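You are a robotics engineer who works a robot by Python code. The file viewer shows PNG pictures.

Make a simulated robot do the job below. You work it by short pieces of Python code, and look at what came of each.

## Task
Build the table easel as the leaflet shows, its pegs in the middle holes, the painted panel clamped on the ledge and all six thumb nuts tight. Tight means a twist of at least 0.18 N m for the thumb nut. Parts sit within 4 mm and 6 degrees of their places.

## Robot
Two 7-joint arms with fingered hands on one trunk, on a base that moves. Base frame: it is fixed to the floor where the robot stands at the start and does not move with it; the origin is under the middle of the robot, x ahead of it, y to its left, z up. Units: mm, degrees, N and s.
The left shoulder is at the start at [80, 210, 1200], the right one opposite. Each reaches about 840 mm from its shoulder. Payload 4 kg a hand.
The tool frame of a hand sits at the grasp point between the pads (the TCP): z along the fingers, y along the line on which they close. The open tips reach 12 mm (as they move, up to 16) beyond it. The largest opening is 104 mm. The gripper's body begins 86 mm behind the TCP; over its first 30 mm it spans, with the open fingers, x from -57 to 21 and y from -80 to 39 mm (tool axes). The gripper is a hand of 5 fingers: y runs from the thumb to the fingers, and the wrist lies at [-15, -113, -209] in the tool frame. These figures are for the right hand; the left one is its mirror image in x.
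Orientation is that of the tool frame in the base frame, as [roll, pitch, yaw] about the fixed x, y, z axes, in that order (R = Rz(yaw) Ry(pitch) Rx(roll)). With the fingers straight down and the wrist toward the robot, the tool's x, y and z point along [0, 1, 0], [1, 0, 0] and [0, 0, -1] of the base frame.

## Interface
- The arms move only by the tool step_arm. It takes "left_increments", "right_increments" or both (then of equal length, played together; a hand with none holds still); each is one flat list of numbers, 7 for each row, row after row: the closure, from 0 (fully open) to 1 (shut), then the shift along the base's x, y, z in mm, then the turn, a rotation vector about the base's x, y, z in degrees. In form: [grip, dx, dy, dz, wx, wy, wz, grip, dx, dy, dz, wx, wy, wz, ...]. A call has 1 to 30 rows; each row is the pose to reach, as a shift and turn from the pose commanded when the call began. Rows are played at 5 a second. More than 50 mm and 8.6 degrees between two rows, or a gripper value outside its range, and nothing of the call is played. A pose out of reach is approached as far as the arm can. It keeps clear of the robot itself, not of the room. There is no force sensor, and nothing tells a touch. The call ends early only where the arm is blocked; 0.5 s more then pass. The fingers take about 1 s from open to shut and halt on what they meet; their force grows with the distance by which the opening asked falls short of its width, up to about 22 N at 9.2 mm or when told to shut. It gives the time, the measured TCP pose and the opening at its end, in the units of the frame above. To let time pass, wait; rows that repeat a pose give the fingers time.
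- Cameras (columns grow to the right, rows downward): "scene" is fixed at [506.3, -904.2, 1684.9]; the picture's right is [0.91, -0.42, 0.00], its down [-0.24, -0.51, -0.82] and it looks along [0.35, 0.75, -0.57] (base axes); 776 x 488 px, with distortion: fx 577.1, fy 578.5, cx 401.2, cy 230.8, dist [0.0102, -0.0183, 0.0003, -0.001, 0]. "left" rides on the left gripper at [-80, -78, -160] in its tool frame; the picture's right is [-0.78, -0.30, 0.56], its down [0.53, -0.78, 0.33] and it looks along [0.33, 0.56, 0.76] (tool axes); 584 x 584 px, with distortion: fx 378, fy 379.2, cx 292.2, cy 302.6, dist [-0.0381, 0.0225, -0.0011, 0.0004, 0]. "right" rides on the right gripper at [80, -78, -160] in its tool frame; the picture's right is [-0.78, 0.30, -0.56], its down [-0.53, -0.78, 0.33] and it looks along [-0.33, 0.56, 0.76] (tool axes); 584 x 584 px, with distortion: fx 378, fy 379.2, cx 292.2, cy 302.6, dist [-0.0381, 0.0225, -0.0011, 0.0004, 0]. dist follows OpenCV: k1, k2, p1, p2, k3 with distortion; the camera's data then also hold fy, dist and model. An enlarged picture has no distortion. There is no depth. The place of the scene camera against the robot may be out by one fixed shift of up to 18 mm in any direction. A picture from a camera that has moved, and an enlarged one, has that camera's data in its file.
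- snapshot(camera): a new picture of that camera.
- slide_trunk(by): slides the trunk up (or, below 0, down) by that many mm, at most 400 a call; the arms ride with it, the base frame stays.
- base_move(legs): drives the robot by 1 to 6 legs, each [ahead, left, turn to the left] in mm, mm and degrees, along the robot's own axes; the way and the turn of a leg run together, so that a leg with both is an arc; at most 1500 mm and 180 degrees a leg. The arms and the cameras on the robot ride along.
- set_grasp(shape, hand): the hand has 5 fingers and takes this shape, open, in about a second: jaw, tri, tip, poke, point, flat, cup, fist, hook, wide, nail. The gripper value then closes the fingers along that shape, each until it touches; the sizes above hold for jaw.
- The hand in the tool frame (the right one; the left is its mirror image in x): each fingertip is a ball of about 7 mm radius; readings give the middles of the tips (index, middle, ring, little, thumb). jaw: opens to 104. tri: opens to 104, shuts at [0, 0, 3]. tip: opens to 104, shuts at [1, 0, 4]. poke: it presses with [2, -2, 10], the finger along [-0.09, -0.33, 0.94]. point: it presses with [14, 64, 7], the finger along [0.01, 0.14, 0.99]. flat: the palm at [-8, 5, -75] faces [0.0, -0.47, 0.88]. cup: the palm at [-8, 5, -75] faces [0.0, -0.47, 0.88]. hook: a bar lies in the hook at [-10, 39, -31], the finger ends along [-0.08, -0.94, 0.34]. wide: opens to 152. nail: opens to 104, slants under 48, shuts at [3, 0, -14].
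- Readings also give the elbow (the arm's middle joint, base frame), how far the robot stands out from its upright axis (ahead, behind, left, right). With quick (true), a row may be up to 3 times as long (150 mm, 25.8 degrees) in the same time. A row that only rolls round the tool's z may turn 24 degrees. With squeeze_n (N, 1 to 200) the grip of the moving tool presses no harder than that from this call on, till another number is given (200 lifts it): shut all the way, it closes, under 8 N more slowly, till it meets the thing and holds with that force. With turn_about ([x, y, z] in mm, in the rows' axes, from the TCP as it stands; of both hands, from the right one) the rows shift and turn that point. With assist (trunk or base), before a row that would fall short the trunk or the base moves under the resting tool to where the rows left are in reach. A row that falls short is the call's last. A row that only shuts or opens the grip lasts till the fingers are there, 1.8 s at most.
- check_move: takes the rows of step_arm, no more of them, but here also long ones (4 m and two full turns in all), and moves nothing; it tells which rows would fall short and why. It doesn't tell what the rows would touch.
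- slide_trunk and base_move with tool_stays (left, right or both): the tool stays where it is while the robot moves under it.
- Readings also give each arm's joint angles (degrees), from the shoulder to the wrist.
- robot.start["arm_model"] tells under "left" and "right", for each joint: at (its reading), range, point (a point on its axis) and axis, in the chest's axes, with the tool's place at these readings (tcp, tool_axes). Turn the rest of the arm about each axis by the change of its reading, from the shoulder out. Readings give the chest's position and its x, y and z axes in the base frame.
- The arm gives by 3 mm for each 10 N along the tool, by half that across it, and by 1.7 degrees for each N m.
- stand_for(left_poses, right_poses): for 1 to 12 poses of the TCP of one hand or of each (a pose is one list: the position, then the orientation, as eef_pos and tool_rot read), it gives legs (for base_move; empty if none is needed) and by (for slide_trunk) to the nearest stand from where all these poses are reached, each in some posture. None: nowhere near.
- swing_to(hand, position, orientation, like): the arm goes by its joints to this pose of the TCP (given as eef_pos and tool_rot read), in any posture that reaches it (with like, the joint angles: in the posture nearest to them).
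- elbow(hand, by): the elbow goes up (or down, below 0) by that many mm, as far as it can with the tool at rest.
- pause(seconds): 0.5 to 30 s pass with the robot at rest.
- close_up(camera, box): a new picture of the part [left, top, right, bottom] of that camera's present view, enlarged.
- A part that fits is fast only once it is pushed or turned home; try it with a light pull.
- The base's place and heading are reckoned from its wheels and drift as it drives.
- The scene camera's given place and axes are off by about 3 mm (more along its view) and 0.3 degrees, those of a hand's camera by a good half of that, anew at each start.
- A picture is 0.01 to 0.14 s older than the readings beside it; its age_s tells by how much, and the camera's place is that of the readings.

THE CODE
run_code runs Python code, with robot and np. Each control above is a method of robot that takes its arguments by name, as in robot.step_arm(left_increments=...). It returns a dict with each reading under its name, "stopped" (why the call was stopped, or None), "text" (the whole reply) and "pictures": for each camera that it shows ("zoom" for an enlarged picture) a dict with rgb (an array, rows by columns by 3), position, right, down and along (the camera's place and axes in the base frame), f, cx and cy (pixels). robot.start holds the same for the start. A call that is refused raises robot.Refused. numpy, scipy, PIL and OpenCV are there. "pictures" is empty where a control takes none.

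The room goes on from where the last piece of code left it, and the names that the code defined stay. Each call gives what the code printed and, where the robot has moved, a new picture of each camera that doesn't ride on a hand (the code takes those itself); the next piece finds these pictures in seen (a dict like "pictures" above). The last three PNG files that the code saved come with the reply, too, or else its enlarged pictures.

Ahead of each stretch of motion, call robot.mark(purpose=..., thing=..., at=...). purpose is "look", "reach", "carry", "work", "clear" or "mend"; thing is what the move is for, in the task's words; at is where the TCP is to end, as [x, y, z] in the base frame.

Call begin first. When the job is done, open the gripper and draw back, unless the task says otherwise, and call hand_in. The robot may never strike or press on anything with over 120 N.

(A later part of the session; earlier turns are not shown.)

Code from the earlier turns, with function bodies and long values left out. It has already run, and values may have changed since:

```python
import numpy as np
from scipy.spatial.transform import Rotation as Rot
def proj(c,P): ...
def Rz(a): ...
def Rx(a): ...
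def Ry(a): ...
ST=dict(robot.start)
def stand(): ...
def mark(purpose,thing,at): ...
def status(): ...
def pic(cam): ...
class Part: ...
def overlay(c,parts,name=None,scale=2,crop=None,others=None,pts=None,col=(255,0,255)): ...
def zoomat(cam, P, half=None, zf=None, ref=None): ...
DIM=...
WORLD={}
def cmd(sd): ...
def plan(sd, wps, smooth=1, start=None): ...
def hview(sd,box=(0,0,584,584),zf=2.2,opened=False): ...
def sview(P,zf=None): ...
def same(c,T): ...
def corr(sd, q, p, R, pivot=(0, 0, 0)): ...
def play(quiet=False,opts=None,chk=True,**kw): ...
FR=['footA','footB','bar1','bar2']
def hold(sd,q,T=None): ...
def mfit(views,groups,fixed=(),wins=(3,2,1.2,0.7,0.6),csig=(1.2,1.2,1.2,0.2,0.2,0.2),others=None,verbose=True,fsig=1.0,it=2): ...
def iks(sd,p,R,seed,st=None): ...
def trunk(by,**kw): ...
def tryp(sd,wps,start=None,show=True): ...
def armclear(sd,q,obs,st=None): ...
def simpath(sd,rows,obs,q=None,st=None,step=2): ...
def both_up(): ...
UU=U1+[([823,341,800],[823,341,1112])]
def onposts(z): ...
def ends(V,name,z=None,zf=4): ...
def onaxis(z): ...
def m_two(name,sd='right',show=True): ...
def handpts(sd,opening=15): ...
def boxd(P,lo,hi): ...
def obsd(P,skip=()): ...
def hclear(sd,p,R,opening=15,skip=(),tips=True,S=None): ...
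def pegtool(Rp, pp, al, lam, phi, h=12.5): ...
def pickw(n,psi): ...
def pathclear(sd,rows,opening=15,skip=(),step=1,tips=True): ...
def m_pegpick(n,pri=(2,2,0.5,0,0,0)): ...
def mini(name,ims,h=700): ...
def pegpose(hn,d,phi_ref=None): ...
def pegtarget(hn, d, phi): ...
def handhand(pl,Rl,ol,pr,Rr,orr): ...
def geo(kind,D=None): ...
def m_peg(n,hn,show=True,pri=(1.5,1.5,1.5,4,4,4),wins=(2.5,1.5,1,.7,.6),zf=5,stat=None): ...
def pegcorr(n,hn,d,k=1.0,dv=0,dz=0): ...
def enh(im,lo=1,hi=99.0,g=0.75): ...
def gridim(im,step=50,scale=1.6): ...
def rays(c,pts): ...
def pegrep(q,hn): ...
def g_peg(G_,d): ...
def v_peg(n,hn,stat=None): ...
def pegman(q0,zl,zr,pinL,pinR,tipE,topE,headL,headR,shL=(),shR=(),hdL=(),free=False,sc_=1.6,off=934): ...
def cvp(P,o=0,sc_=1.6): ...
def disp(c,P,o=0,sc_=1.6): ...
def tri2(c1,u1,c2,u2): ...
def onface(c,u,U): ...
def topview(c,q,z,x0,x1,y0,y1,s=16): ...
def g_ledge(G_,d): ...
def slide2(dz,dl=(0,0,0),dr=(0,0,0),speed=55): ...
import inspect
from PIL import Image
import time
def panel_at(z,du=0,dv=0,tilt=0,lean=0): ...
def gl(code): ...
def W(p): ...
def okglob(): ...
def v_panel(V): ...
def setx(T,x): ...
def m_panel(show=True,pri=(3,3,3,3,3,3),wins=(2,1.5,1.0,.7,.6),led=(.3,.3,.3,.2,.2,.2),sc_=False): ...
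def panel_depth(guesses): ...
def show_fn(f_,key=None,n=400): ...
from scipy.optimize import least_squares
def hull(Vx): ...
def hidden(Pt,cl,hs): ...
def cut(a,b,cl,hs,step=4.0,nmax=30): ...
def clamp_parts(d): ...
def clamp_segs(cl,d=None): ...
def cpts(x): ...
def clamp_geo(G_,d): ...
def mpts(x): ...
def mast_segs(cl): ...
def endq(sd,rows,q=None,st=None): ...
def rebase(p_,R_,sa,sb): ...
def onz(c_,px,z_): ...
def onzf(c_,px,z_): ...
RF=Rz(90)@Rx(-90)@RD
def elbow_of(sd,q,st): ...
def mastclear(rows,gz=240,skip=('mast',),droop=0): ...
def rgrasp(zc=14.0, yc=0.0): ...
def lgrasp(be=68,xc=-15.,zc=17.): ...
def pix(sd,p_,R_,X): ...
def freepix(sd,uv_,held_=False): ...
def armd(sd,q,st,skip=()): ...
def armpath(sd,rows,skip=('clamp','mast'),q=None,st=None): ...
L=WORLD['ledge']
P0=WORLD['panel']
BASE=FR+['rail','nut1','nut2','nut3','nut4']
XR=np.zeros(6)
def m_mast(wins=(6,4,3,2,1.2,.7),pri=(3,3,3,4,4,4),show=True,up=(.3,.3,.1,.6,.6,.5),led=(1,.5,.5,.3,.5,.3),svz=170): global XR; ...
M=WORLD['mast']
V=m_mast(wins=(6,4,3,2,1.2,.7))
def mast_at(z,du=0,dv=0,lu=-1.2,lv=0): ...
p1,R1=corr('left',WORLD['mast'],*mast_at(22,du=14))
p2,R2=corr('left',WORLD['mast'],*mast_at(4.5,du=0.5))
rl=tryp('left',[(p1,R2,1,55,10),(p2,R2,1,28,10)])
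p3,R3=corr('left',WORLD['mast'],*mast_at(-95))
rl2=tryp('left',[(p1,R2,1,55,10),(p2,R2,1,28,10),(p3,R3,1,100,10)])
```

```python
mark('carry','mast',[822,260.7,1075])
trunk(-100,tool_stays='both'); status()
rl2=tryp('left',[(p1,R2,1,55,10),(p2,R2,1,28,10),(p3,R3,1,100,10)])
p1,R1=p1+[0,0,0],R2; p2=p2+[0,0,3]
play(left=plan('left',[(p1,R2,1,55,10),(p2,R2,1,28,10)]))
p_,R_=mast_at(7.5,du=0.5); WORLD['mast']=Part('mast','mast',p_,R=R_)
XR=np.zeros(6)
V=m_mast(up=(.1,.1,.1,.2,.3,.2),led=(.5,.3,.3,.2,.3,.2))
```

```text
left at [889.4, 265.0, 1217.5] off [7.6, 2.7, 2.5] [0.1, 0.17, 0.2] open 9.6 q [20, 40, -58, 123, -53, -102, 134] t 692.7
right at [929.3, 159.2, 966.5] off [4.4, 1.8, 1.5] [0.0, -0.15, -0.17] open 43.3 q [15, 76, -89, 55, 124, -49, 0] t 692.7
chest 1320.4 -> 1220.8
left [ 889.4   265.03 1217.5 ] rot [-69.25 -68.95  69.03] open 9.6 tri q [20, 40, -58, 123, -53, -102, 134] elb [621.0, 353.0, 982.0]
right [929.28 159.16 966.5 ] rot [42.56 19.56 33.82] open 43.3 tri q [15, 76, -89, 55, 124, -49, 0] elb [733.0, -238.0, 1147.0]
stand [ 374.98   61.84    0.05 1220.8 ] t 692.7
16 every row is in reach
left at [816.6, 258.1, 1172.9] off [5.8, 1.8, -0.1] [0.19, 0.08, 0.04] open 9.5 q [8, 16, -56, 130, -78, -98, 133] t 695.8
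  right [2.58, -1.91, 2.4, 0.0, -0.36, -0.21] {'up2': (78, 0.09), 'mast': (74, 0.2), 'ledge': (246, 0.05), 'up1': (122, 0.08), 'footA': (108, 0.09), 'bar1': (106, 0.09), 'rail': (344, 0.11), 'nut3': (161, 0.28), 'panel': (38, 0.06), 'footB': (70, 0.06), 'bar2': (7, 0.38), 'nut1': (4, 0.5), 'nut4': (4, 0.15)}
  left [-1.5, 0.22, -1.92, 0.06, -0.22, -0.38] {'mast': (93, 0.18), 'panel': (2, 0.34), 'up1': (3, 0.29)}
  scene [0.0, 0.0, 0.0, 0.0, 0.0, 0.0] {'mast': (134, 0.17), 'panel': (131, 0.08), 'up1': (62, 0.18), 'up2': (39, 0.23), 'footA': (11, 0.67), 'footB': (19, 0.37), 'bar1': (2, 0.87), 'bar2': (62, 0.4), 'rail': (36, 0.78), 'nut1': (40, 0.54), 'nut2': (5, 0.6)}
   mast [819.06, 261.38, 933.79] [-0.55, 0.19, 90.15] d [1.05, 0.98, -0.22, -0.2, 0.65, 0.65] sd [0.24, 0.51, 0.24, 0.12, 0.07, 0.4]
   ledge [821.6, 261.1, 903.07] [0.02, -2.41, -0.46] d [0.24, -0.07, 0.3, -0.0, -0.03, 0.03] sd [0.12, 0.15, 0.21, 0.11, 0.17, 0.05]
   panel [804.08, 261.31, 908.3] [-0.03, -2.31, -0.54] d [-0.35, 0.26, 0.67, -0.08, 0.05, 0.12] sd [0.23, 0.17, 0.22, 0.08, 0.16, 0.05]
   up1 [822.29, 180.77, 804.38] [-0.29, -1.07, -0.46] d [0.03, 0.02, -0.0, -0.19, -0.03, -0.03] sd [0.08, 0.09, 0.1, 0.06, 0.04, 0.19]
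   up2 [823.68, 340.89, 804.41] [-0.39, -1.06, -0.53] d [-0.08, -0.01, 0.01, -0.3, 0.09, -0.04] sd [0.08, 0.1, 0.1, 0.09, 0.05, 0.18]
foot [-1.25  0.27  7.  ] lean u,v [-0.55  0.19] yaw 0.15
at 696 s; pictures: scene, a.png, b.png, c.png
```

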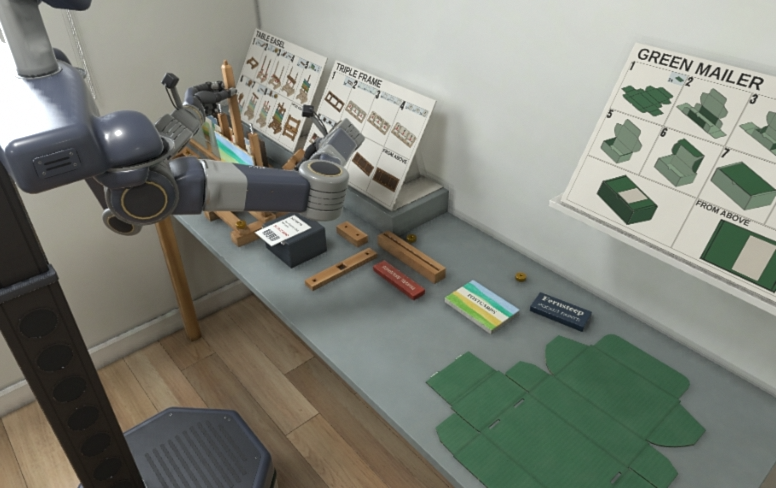

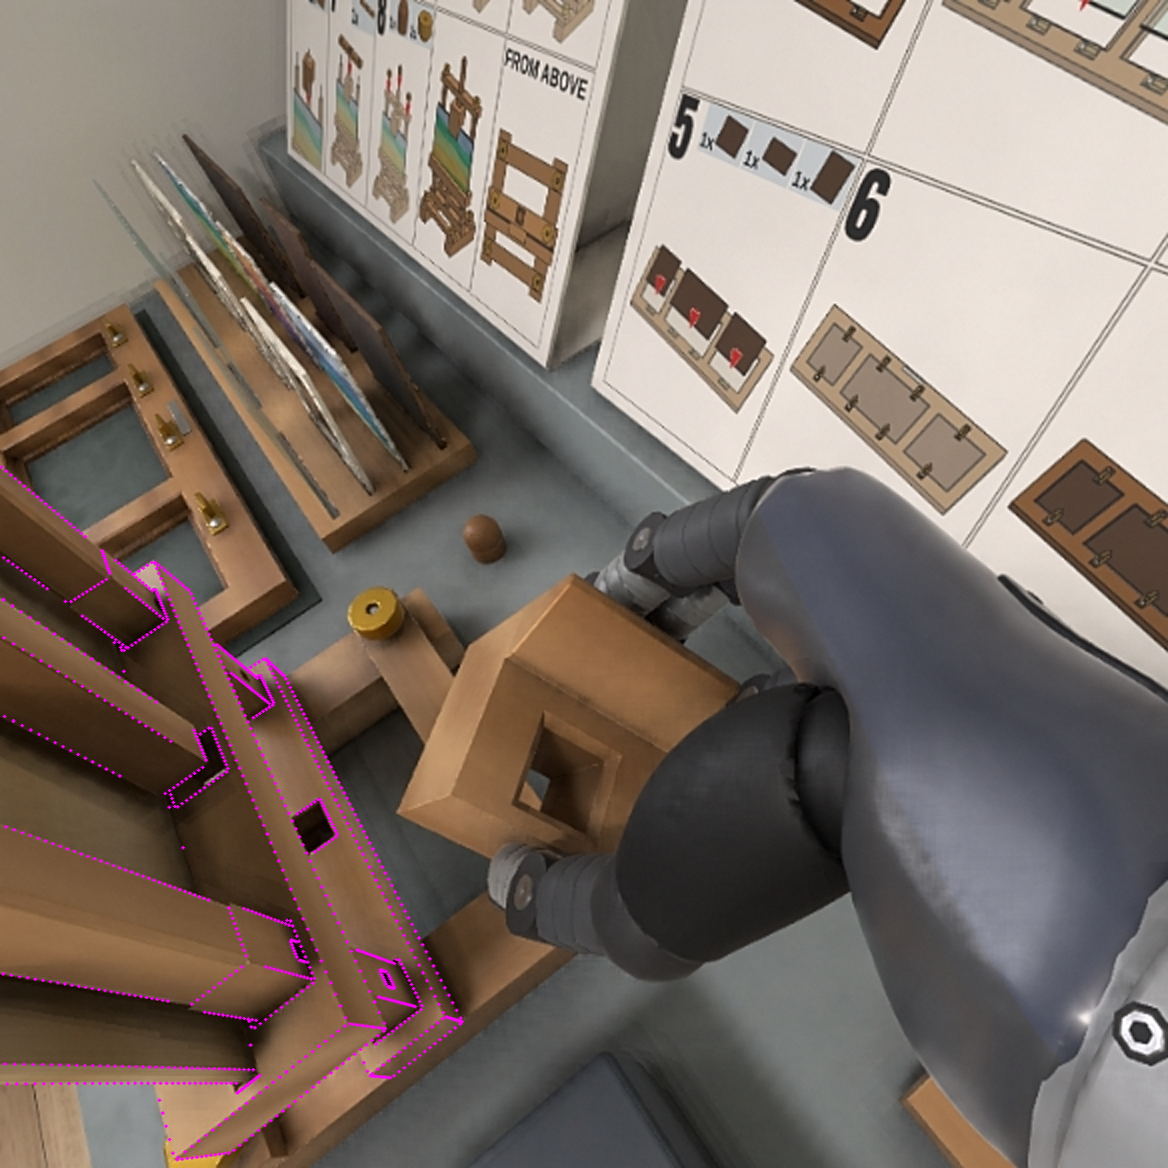

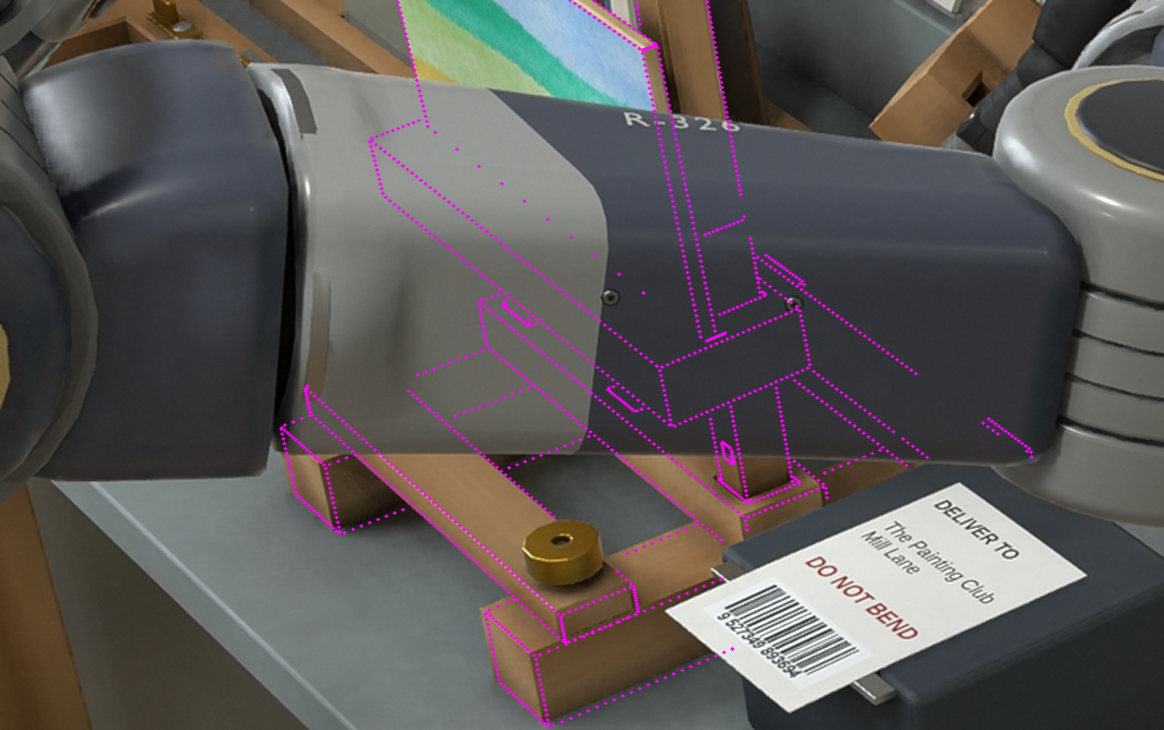

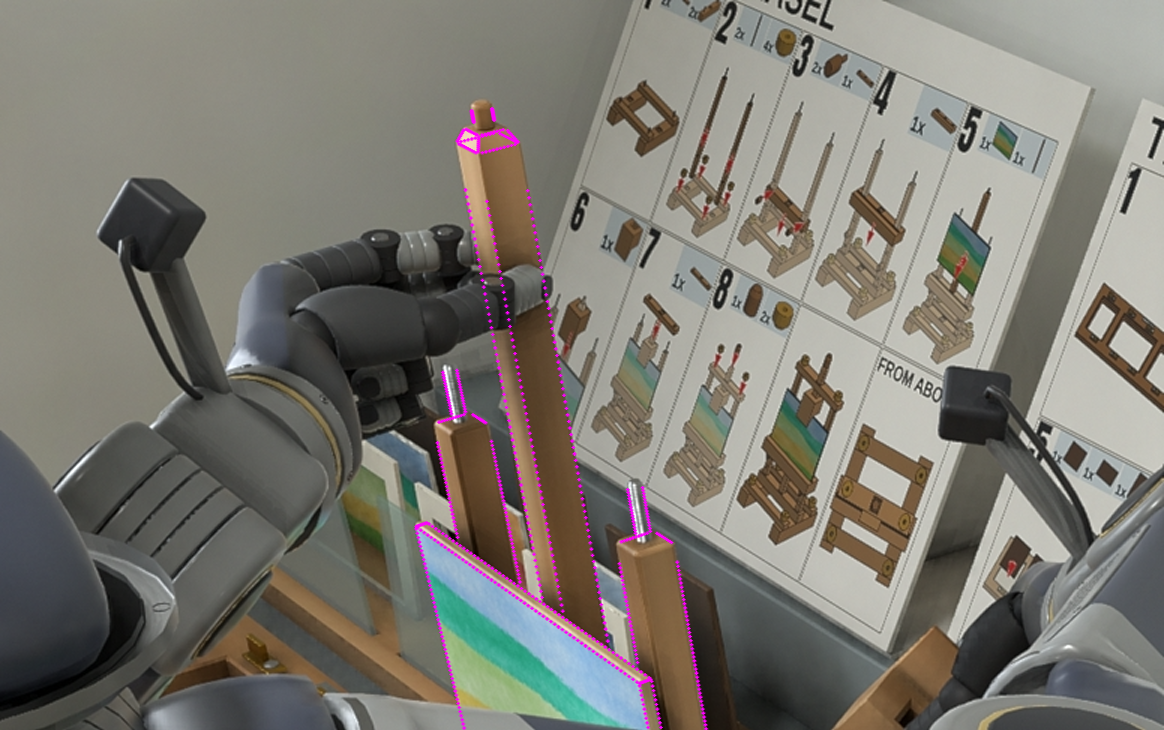

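```python
p2,R2=corr('left',WORLD['mast'],*mast_at(1.8,lu=-1.2))
print(p2-cmd('left')[0])
play(left=plan('left',[(p2,R2,1,10,3)]))
p_,R_=mast_at(1.8); WORLD['mast']=Part('mast','mast',p_,R=R_)
V=m_mast(up=(.1,.1,.1,.2,.3,.2),led=(.3,.3,.3,.2,.3,.2),wins=(4,3,2,1.2,.7),show=False)
def v_foot(V,P_=None,half=None):
    P_=WORLD['mast'].p if P_ is None else P_
    c_=same(zoomat('right',P_,zf=5),V[0]); overlay(c_,[WORLD['mast'],WORLD['ledge'],WORLD['rail']],'a.png',scale=1.5); Image.fromarray(enh(c_['rgb'])).resize((876,876)).save('b.png')
v_foot(V)
```

```text
[-1.27 -0.99 -5.27]
left at [815.3, 256.6, 1167.3] off [5.7, 1.3, -0.5] [0.08, 0.14, 0.3] open 8.9 q [9, 13, -56, 130, -80, -96, 135] t 696.9
  right [2.17, -1.68, 2.32, 0.04, -0.29, -0.18] {'up2': (81, 0.08), 'mast': (19, 0.17), 'ledge': (249, 0.05), 'up1': (119, 0.1), 'footA': (107, 0.08), 'bar1': (107, 0.07), 'rail': (347, 0.09), 'nut3': (162, 0.28), 'panel': (38, 0.06), 'footB': (69, 0.06), 'bar2': (7, 0.37), 'nut1': (3, 0.34)}
  left [-0.28, 0.46, -2.55, 0.04, 0.09, -0.02] {'mast': (59, 0.24), 'panel': (2, 0.13), 'up1': (5, 0.21)}
  scene [0.0, 0.0, 0.0, 0.0, 0.0, 0.0] {'mast': (131, 0.16), 'panel': (134, 0.08), 'up1': (64, 0.17), 'up2': (40, 0.25), 'footA': (11, 0.7), 'footB': (20, 0.41), 'bar1': (1, 0.63), 'bar2': (67, 0.42), 'rail': (36, 0.77), 'nut1': (40, 0.53), 'nut2': (5, 0.53)}
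   mast [818.12, 266.81, 927.85] [-0.73, -1.47, 89.34] d [-0.54, -0.4, -0.84, 1.46, 0.46, -0.15] sd [0.32, 0.68, 0.36, 0.19, 0.09, 0.54]
   ledge [821.76, 260.96, 903.23] [0.01, -2.33, -0.44] d [0.16, -0.14, 0.17, -0.01, 0.08, 0.02] sd [0.11, 0.15, 0.21, 0.11, 0.17, 0.05]
   panel [804.16, 261.37, 908.43] [-0.02, -2.38, -0.53] d [0.08, 0.05, 0.13, 0.01, -0.07, 0.01] sd [0.23, 0.17, 0.22, 0.08, 0.16, 0.05]
   up1 [822.31, 180.75, 804.38] [-0.33, -1.06, -0.5] d [0.03, -0.0, -0.0, -0.04, 0.01, -0.03] sd [0.08, 0.09, 0.09, 0.06, 0.04, 0.19]
   up2 [823.59, 340.82, 804.42] [-0.54, -1.0, -0.57] d [-0.07, -0.01, 0.01, -0.15, 0.06, -0.04] sd [0.08, 0.1, 0.1, 0.09, 0.05, 0.18]
foot [-2.68  5.83  0.94] lean u,v [-0.75 -1.46] yaw -0.66
at 697 s; pictures: scene, a.png, b.png
```

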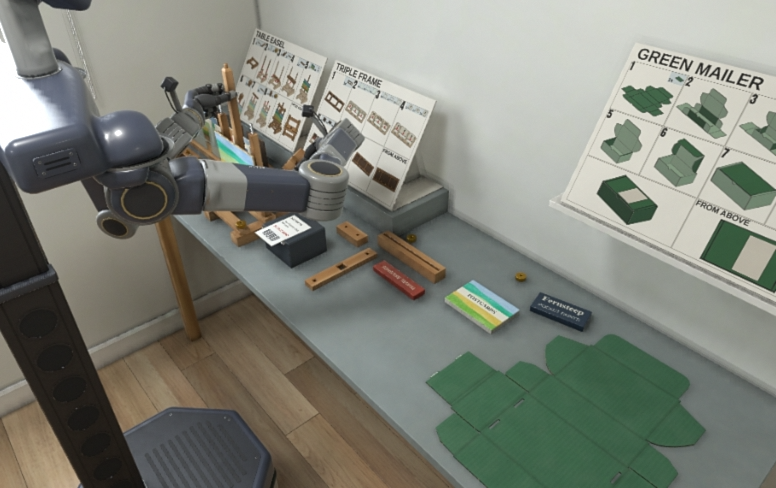

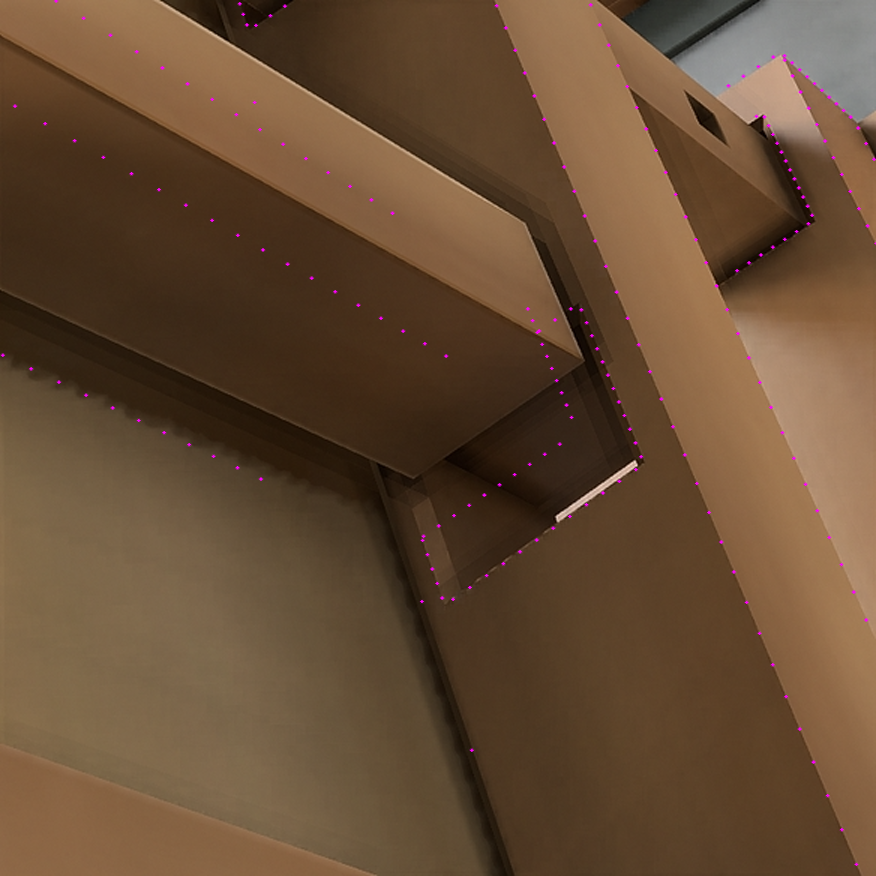

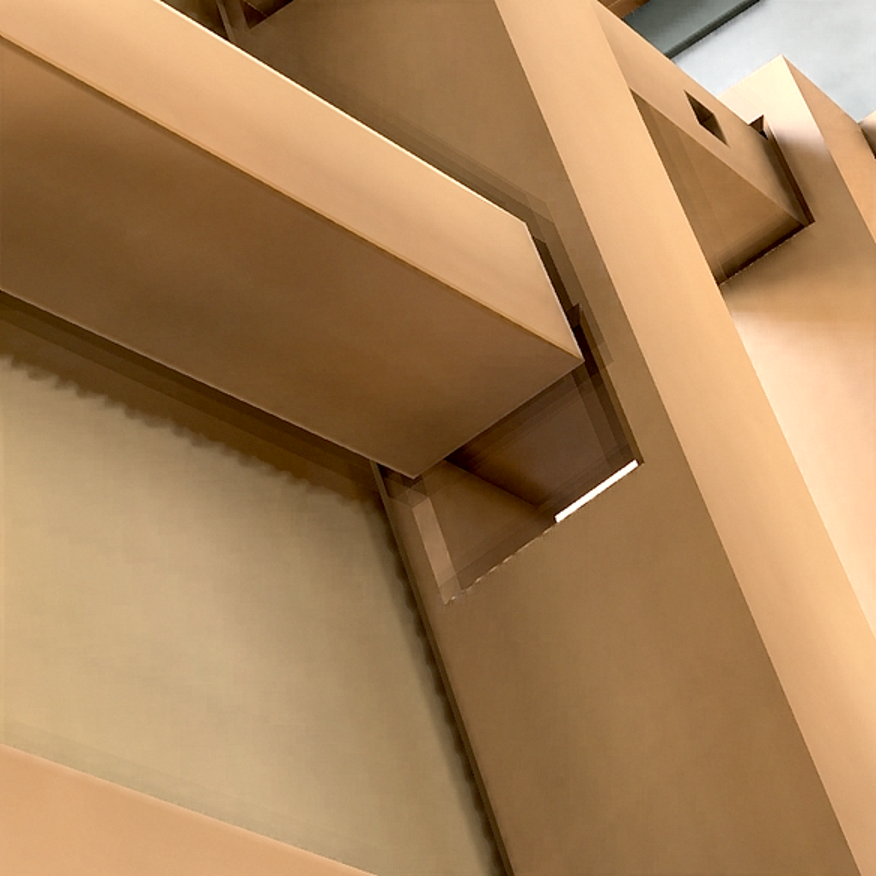

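```python
def foot_from_pix(c_,pxs,M):
    # pxs: pixels of the foot corners (+u+v, +u-v, -u-v); keeps the grip point, solves the two leans and the height
    pv=M.p+M.R[:,2]*240
    def mk(x):
        R_=Rot.from_rotvec(np.radians([x[0],x[1],0])).as_matrix()@M.R; return Part('mast','mast',pv+[0,0,x[2]]-R_[:,2]*240,R=R_)
    def res(x):
        q=mk(x); ex,ey=(-q.R[:,1],q.R[:,0])
        P_=np.array([q.p+8.9*(a*ex+b*ey) for a,b in((1,1),(1,-1),(-1,-1))])
        return np.r_[(proj(c_,P_)-pxs).ravel()/2,x[2]/0.5]
    r_=least_squares(res,[0,0,0]); print(r_.x.round(2),r_.fun.round(1)); return mk(r_.x)
c_=same(zoomat('right',WORLD['mast'].p,zf=5),V[0])
p_,R_=mast_at(1.8); M=Part('mast','mast',p_,R=R_)
WORLD['mast']=foot_from_pix(c_,np.array([(526,222),(584,360),(415,478)])/1.5,M); print(WORLD['mast'].p)
V=m_mast(up=(.1,.1,.1,.2,.3,.2),led=(.3,.3,.3,.2,.3,.2),wins=(3,2,1.2,.7),show=False); v_foot(V); print(ST['left_fingertips'])
```

```text
[ 2.76 -0.19  0.09] [ 0.   1.1 -0.1 -0.   0.1 -1.   0.2]
[821.56 272.52 929.2 ]
  right [2.32, -1.45, 2.2, 0.08, -0.3, -0.16] {'up2': (83, 0.06), 'mast': (77, 0.18), 'ledge': (256, 0.05), 'up1': (115, 0.09), 'footA': (106, 0.09), 'bar1': (106, 0.08), 'rail': (346, 0.09), 'nut3': (162, 0.31), 'panel': (38, 0.07), 'footB': (70, 0.06), 'bar2': (7, 0.34), 'nut1': (3, 0.37)}
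  left [-0.22, 0.44, -2.07, -0.02, -0.26, -0.37] {'mast': (98, 0.13), 'panel': (3, 0.08), 'up1': (6, 0.23)}
  scene [0.0, 0.0, 0.0, 0.0, 0.0, 0.0] {'mast': (132, 0.17), 'panel': (134, 0.08), 'up1': (62, 0.13), 'up2': (40, 0.28), 'footA': (11, 0.71), 'footB': (19, 0.41), 'bar1': (1, 0.52), 'bar2': (65, 0.4), 'rail': (36, 0.8), 'nut1': (40, 0.52), 'nut2': (6, 0.54)}
   mast [821.23, 273.06, 928.8] [-1.45, -3.02, 89.09] d [-0.78, -0.47, -0.46, 0.25, -0.09, -0.42] sd [0.22, 0.45, 0.22, 0.1, 0.07, 0.4]
   ledge [821.83, 260.9, 903.44] [-0.05, -2.29, -0.41] d [0.08, -0.06, 0.21, -0.06, 0.04, 0.02] sd [0.11, 0.15, 0.21, 0.11, 0.17, 0.05]
   panel [804.21, 261.45, 908.42] [-0.01, -2.4, -0.52] d [0.05, 0.08, -0.01, 0.01, -0.02, 0.01] sd [0.23, 0.17, 0.22, 0.08, 0.16, 0.05]
   up1 [822.31, 180.72, 804.38] [-0.39, -1.05, -0.53] d [0.0, -0.01, -0.0, -0.05, 0.01, -0.04] sd [0.08, 0.09, 0.09, 0.06, 0.04, 0.19]
   up2 [823.52, 340.79, 804.42] [-0.61, -0.97, -0.59] d [-0.06, -0.01, 0.0, -0.07, 0.03, -0.03] sd [0.08, 0.1, 0.1, 0.09, 0.04, 0.18]
foot [ 0.32 12.13  1.58] lean u,v [-1.5 -3. ] yaw -0.91
[[-9.1, 10.7, 4.9], [8.9, 13.1, 5.4], [24.8, -3.7, -65.8], [36.7, -5.1, -69.8], [0.6, -14.6, 2.3]]
at 697 s; pictures: a.png, b.png
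```

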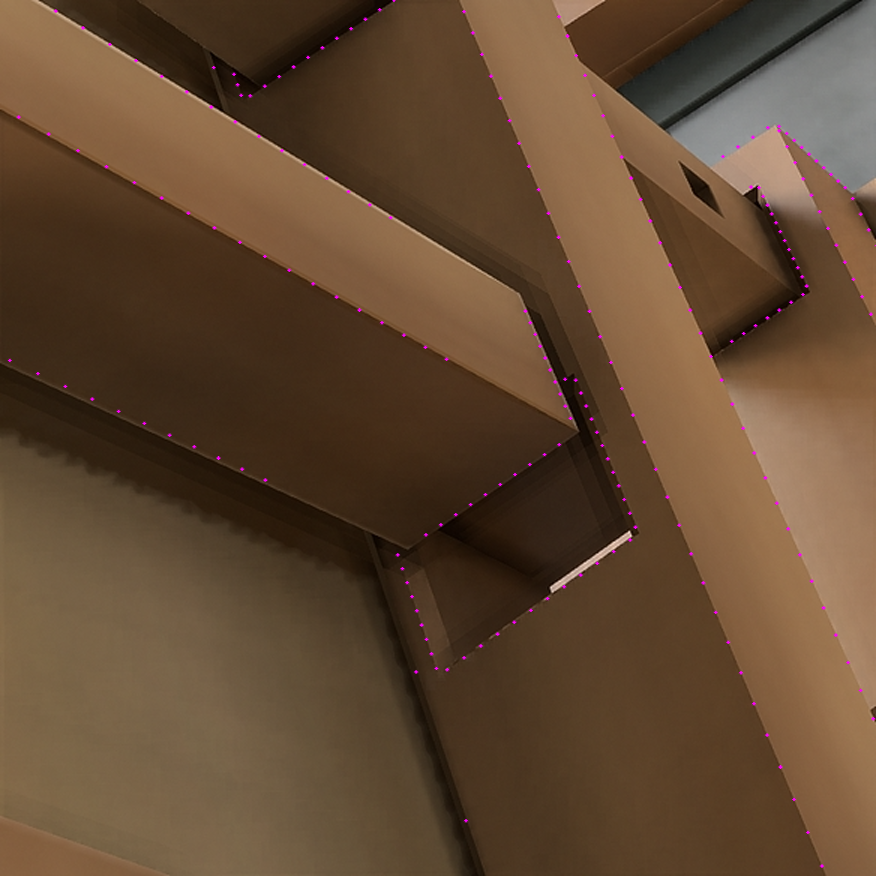

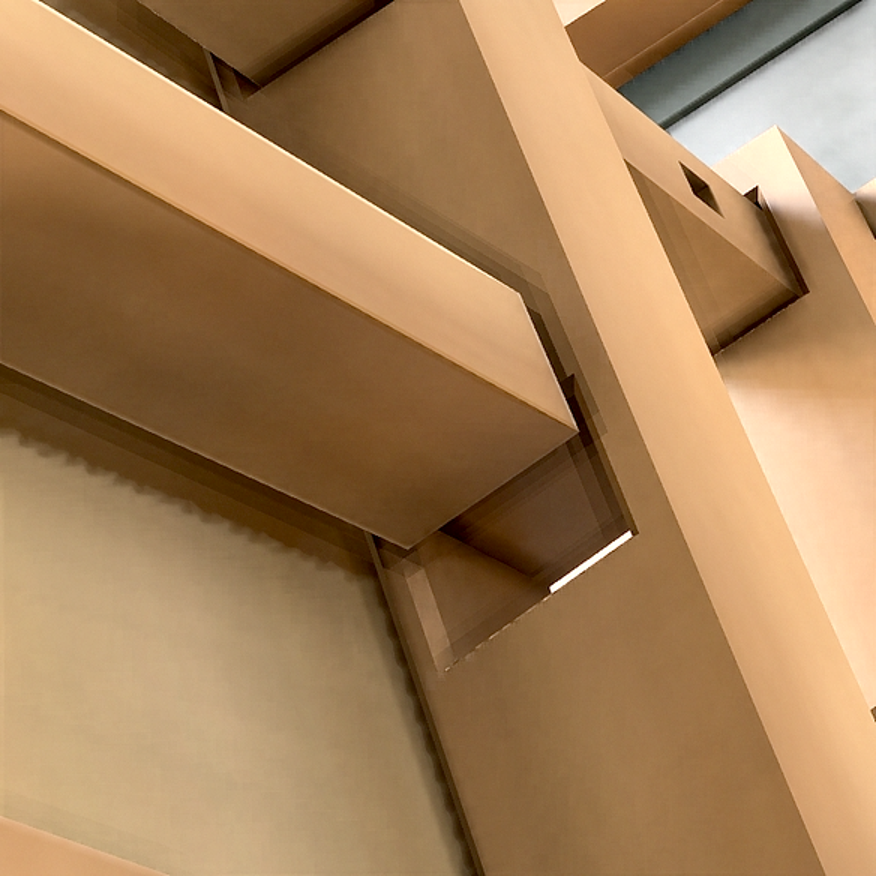

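```python
def mast_dip(th,c,d,lu=-1.9,du=0.):
    # top leans th toward -v; low edge c from its seated place, d under the ledge top
    L=WORLD['ledge']; h_=L.p+L.R@[0,0,DIM['ledge']['H']]; Ry_=Rz(-0.45)
    R_=Ry_@Ry(lu)@Rx(th)@Rz(90); edge=h_+Ry_@[du,-9+c,0]+[0,0,-d]
    return edge+R_[:,0]*9,R_
p2,R2=corr('left',WORLD['mast'],*mast_dip(12,13,-2.0))
print(p2-cmd('left')[0])
rl=tryp('left',[(p2,R2,1,25,7)]); print(pathclear('left',rl,opening=18,skip=('mast',)),armpath('left',rl))
play(left=rl,opts=dict(squeeze_n=10))
p_,R_=mast_dip(12,13,-2.0); WORLD['mast']=Part('mast','mast',p_,R=R_)
def dipstate():
    M=WORLD['mast']; L=WORLD['ledge']; h_=L.p+L.R@[0,0,DIM['ledge']['H']]
    e=L.R.T@(M.p-M.R[:,0]*9-h_); print('low edge: du %.2f c %.2f depth %.2f'%(e[0],e[1]+9,-e[2]))
c_=same(zoomat('right',WORLD['mast'].p,zf=5),V[0]); overlay(c_,[WORLD['mast'],WORLD['ledge']],'a.png',scale=1.5); print(ST['left_fingertips'])
```

```text
[ -2.12 -36.51  -3.53]
9 every row is in reach
[(61.3, 'up1'), (58.4, 'up1'), (55.4, 'up1'), (52.5, 'up1'), (49.9, 'up1'), (47.6, 'up1'), (45.6, 'up1'), (43.7, 'up1'), (42.8, 'up1')] [(114, 'up1'), (113, 'up1'), (113, 'up1'), (113, 'up1'), (114, 'up1'), (114, 'up1'), (115, 'up1'), (115, 'up1'), (116, 'up1')]
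left at [815.0, 221.1, 1164.8] off [7.6, 2.4, 0.6] [0.25, 0.14, -0.04] open 9.2 q [6, 14, -60, 123, -88, -97, 134] t 699.2
[[-7.9, 12.0, 3.8], [7.9, 12.8, 3.5], [24.8, -3.7, -65.8], [36.7, -5.1, -69.8], [0.0, -15.4, 2.3]]
at 699 s; pictures: scene, a.png
```

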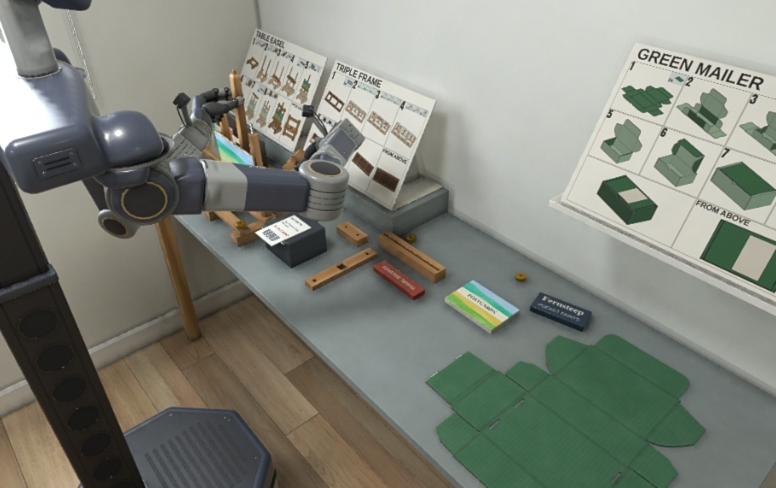

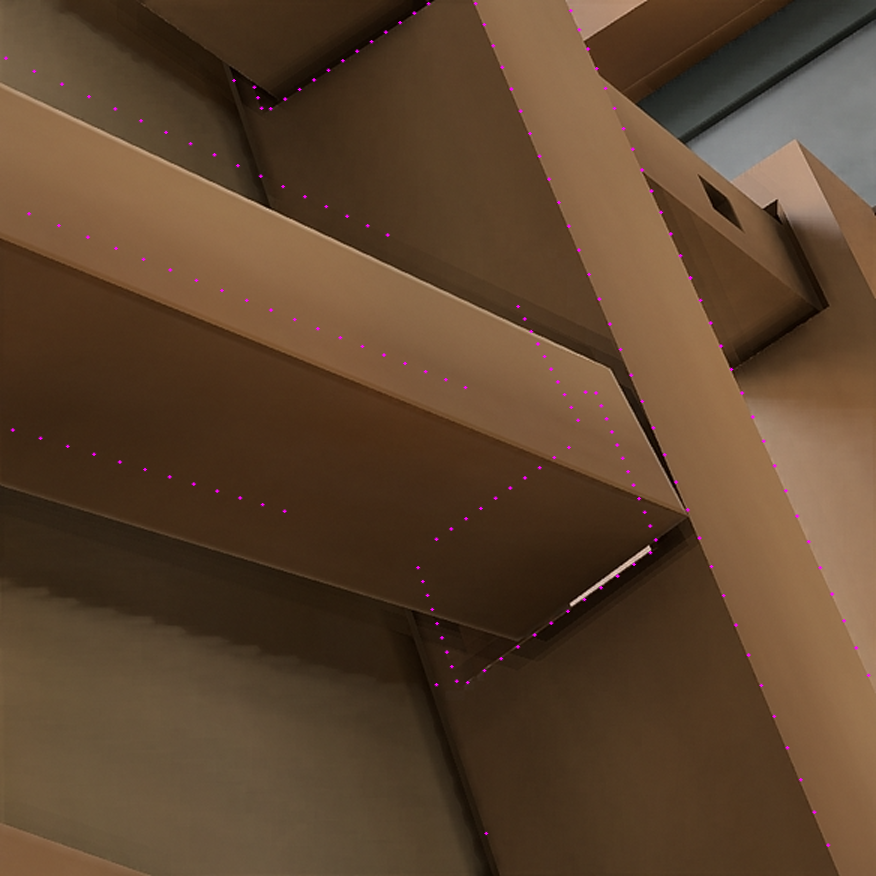

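```python
WORLD['mast']=foot_from_pix(c_,np.array([(611,369),(688,516),(520,640)])/1.5,WORLD['mast']); print(WORLD['mast'].p)
V=m_mast(up=(.1,.1,.1,.2,.3,.2),led=(.3,.3,.3,.2,.3,.2),wins=(3,2,1.2,.7),show=False); v_foot(V); dipstate(); hold('left',WORLD['mast'],V[1])
print(ST['t'])
a1=zoomat('right',WORLD['mast'].p,zf=5); time.sleep(0.5); a2=zoomat('right',WORLD['mast'].p,zf=5); print(np.abs(a1['rgb'].astype(float)-a2['rgb']).mean())
```

```text
[-3.35 -1.19  0.08] [ 0.4  0.8 -0.4  0.1 -0.  -0.9  0.2]
[825.8  259.93 928.88]
  right [2.23, -1.21, 2.01, 0.1, -0.28, -0.15] {'up2': (79, 0.05), 'mast': (88, 0.18), 'ledge': (224, 0.04), 'up1': (120, 0.08), 'footA': (108, 0.07), 'bar1': (110, 0.11), 'rail': (337, 0.08), 'nut3': (163, 0.29), 'panel': (38, 0.06), 'footB': (70, 0.06), 'bar2': (7, 0.38), 'nut1': (2, 0.58), 'nut4': (3, 0.16)}
  left [-0.09, 0.37, -0.1, 0.13, -0.27, -0.28] {'mast': (93, 0.2), 'panel': (4, 0.08), 'up1': (21, 0.05)}
  scene [0.0, 0.0, 0.0, 0.0, 0.0, 0.0] {'mast': (129, 0.15), 'panel': (134, 0.07), 'up1': (61, 0.19), 'up2': (30, 0.23), 'footA': (13, 0.75), 'footB': (17, 0.4), 'bar1': (1, 0.62), 'bar2': (67, 0.41), 'rail': (36, 0.78), 'nut1': (38, 0.52), 'nut2': (5, 0.66)}
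   mast [825.57, 260.31, 928.71] [-2.79, -8.51, 90.39] d [1.4, 0.84, -0.01, -0.13, 0.35, 0.27] sd [0.2, 0.4, 0.21, 0.09, 0.08, 0.38]
   ledge [821.89, 260.85, 903.55] [-0.08, -2.27, -0.4] d [0.06, -0.06, 0.11, -0.03, 0.02, 0.02] sd [0.11, 0.15, 0.21, 0.11, 0.17, 0.05]
   panel [804.24, 261.49, 908.39] [0.01, -2.4, -0.51] d [0.03, 0.04, -0.03, 0.02, -0.01, 0.01] sd [0.23, 0.17, 0.22, 0.08, 0.16, 0.05]
   up1 [822.32, 180.72, 804.38] [-0.39, -1.03, -0.57] d [0.01, -0.01, -0.0, -0.0, 0.02, -0.04] sd [0.08, 0.09, 0.09, 0.06, 0.04, 0.19]
   up2 [823.47, 340.76, 804.41] [-0.66, -0.95, -0.6] d [-0.04, -0.01, -0.01, -0.05, 0.03, -0.01] sd [0.08, 0.1, 0.1, 0.1, 0.05, 0.18]
foot [ 4.68 -0.55  1.19] lean u,v [-2.73 -8.49] yaw 0.39
low edge: du 4.75 c -0.44 depth 0.16
  in hand [239.52, 7.17, 5.44] [-91.5, -3.2, 90.9] tcp [815.1, 221.1, 1164.9] cmd off [7.7, 2.3, 0.7]
699.2
4.556769758241071
at 699 s; pictures: a.png, b.png
```

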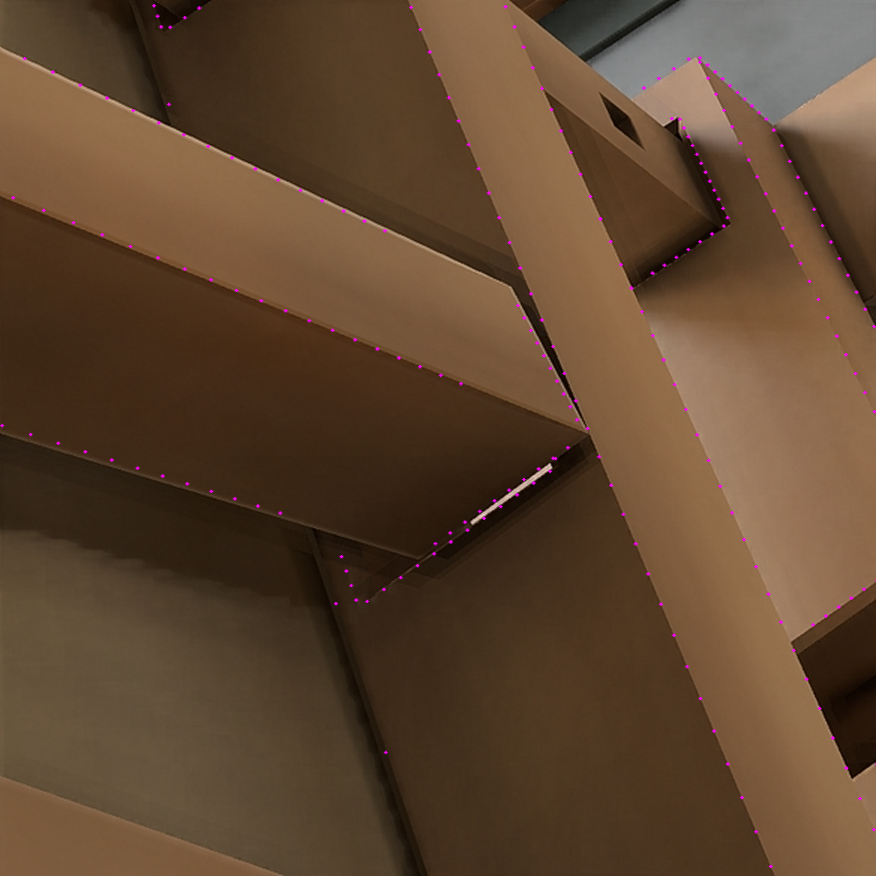

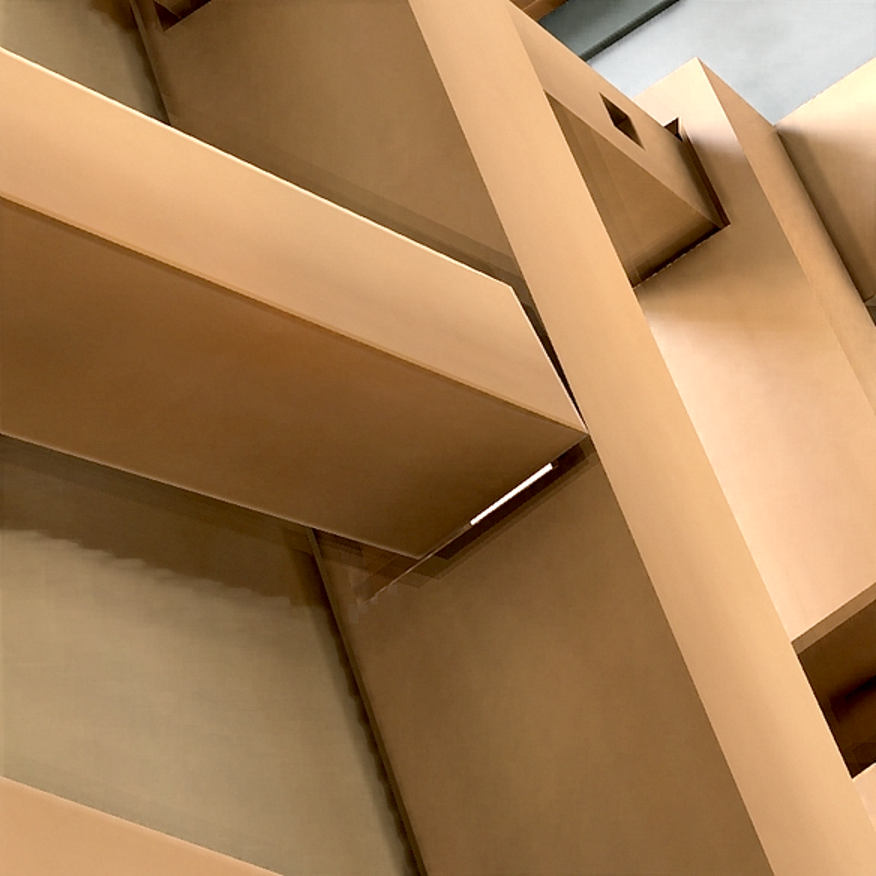

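```python
def mast_cd(tv,tu,cu_,cv_,d):
    # top leans tv toward -v and tu toward +u (against the ledge); low corner (+u,-v) cu_,cv_ inside its seated place, d under the top
    L=WORLD['ledge']; R_=L.R@Ry(tu)@Rx(tv)@Rz(90); cor=L.p+L.R@[9-cu_,-9+cv_,DIM['ledge']['H']-d]
    return cor+R_[:,0]*9+R_[:,1]*9,R_
def cdstate():
    M=WORLD['mast']; L=WORLD['ledge']
    e=L.R.T@(M.p-M.R[:,0]*9-M.R[:,1]*9-L.p); ax=L.R.T@M.R[:,2]
    print('low corner: cu %.2f cv %.2f depth %.2f  tv %.1f tu %.1f'%(9-e[0],e[1]+9,DIM['ledge']['H']-e[2],-np.degrees(np.arcsin(ax[1])),np.degrees(np.arcsin(ax[0]))))
cdstate()
pa,Ra=cmd('left')
p2,R2=corr('left',WORLD['mast'],*mast_cd(10.5,8,4,7,-3.0)); print(p2-pa)
rl=tryp('left',[(pa+[0,0,2.5],Ra,1,12,7),(p2,R2,1,25,7)]); print(pathclear('left',rl,opening=18,skip=('mast',)),armpath('left',rl))
play(left=rl)
p_,R_=mast_cd(10.5,8,4,7,-3.0); WORLD['mast']=Part('mast','mast',p_,R=R_)
c_=same(zoomat('right',WORLD['mast'].p,zf=5),V[0]); overlay(c_,[WORLD['mast'],WORLD['ledge']],'a.png',scale=1.5); print(ST['left_fingertips'])
```

```text
low corner: cu -4.75 cv -0.39 depth 0.08  tv 8.6 tu -0.4
[25.96 -0.44  2.94]
9 every row is in reach
[(43.8, 'up1'), (44.9, 'up1'), (44.3, 'up1'), (43.6, 'up1'), (43.1, 'up1'), (42.9, 'up1'), (42.9, 'up1'), (42.9, 'up1'), (42.9, 'up1')] [(116, 'up1'), (115, 'up1'), (113, 'up1'), (110, 'up1'), (108, 'up1'), (105, 'up1'), (103, 'up1'), (101, 'up1'), (99, 'up1')]
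left at [838.6, 221.0, 1167.6] off [5.2, 2.6, 0.4] [0.27, -0.11, 0.35] open 9.2 q [2, 23, -54, 122, -77, -103, 123] t 701.4
[[-8.6, 11.7, 4.1], [7.4, 12.3, 3.6], [24.8, -3.7, -65.8], [36.7, -5.1, -69.8], [0.0, -15.4, 2.3]]
at 701 s; pictures: scene, a.png
```

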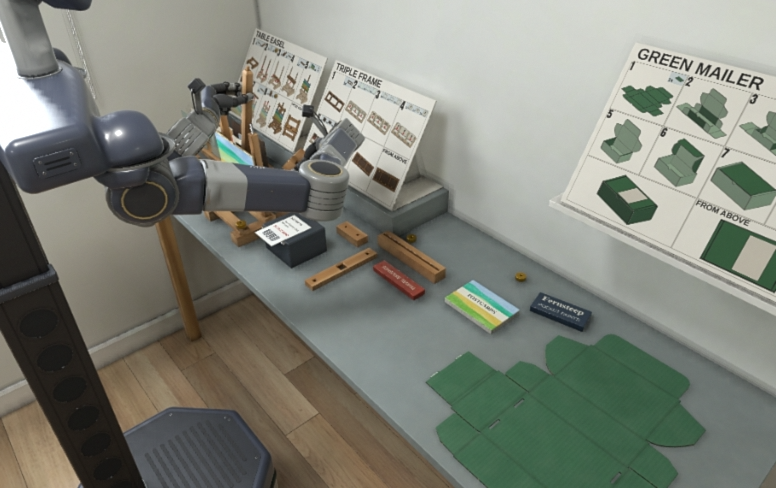

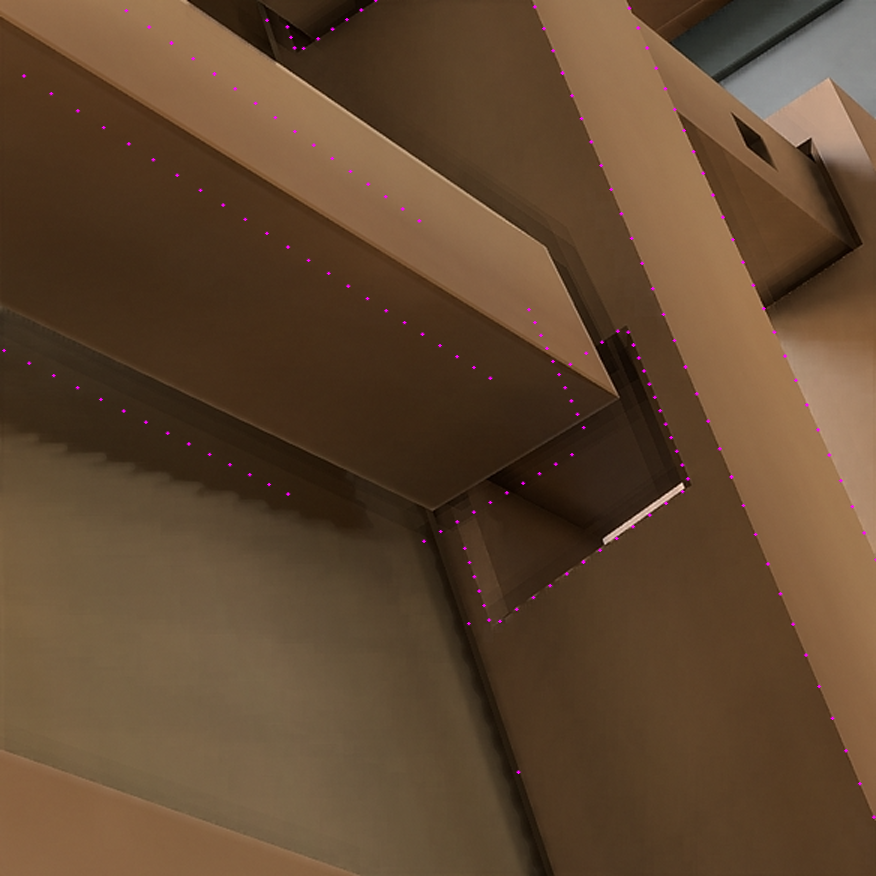

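```python
WORLD['mast']=foot_from_pix(c_,np.array([(546,246),(619,398),(433,510)])/1.5,WORLD['mast'])
V=m_mast(up=(.1,.1,.1,.2,.3,.2),led=(.3,.3,.3,.2,.3,.2),wins=(3,2,1.2,.7),show=False); v_foot(V); cdstate(); hold('left',WORLD['mast'],V[1])
```

```text
[ 0.6  -0.92  0.12] [ 0.1  1.5 -0.6 -0.2  0.4 -1.2  0.2]
  right [2.12, -1.13, 2.0, 0.11, -0.26, -0.14] {'up2': (83, 0.04), 'mast': (85, 0.28), 'ledge': (258, 0.04), 'up1': (122, 0.1), 'footA': (107, 0.08), 'bar1': (109, 0.09), 'rail': (342, 0.08), 'nut3': (162, 0.3), 'panel': (38, 0.06), 'footB': (70, 0.06), 'bar2': (7, 0.4), 'nut1': (2, 0.53)}
  left [1.8, 2.24, -1.48, 0.26, -0.31, -0.4] {'mast': (88, 0.24), 'panel': (2, 0.51), 'up1': (19, 0.36), 'bar1': (3, 0.02)}
  scene [0.0, 0.0, 0.0, 0.0, 0.0, 0.0] {'mast': (127, 0.17), 'panel': (131, 0.08), 'up1': (69, 0.17), 'up2': (28, 0.23), 'footA': (11, 0.69), 'footB': (19, 0.4), 'bar1': (1, 0.58), 'bar2': (66, 0.43), 'rail': (33, 0.76), 'nut1': (35, 0.5), 'nut2': (4, 0.46)}
   mast [820.28, 270.61, 932.74] [5.03, -10.81, 88.5] d [-0.18, 1.04, -0.45, -0.18, 0.13, -0.18] sd [0.23, 0.46, 0.24, 0.1, 0.1, 0.39]
   ledge [821.96, 260.77, 903.69] [-0.11, -2.24, -0.39] d [0.07, -0.08, 0.14, -0.03, 0.04, 0.01] sd [0.11, 0.15, 0.2, 0.11, 0.17, 0.05]
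   panel [804.22, 261.49, 908.31] [-0.01, -2.37, -0.52] d [-0.02, -0.0, -0.08, -0.02, 0.03, -0.01] sd [0.23, 0.17, 0.22, 0.08, 0.16, 0.05]
   up1 [822.33, 180.72, 804.37] [-0.39, -1.03, -0.57] d [0.01, 0.01, -0.01, 0.0, -0.0, -0.0] sd [0.08, 0.09, 0.09, 0.06, 0.04, 0.19]
   up2 [823.44, 340.75, 804.41] [-0.68, -0.92, -0.61] d [-0.03, -0.0, -0.0, -0.02, 0.03, -0.01] sd [0.08, 0.1, 0.1, 0.1, 0.05, 0.18]
foot [-0.61  9.78  5.32] lean u,v [  4.74 -10.83] yaw -1.5
low corner: cu 0.92 cv 9.92 depth -2.50  tv 11.0 tu 7.0
  in hand [239.73, 9.41, 8.49] [-92.1, -3.3, 91.4] tcp [840.5, 221.4, 1166.8] cmd off [7.1, 3.0, -0.3]
at 701 s; pictures: a.png, b.png
```

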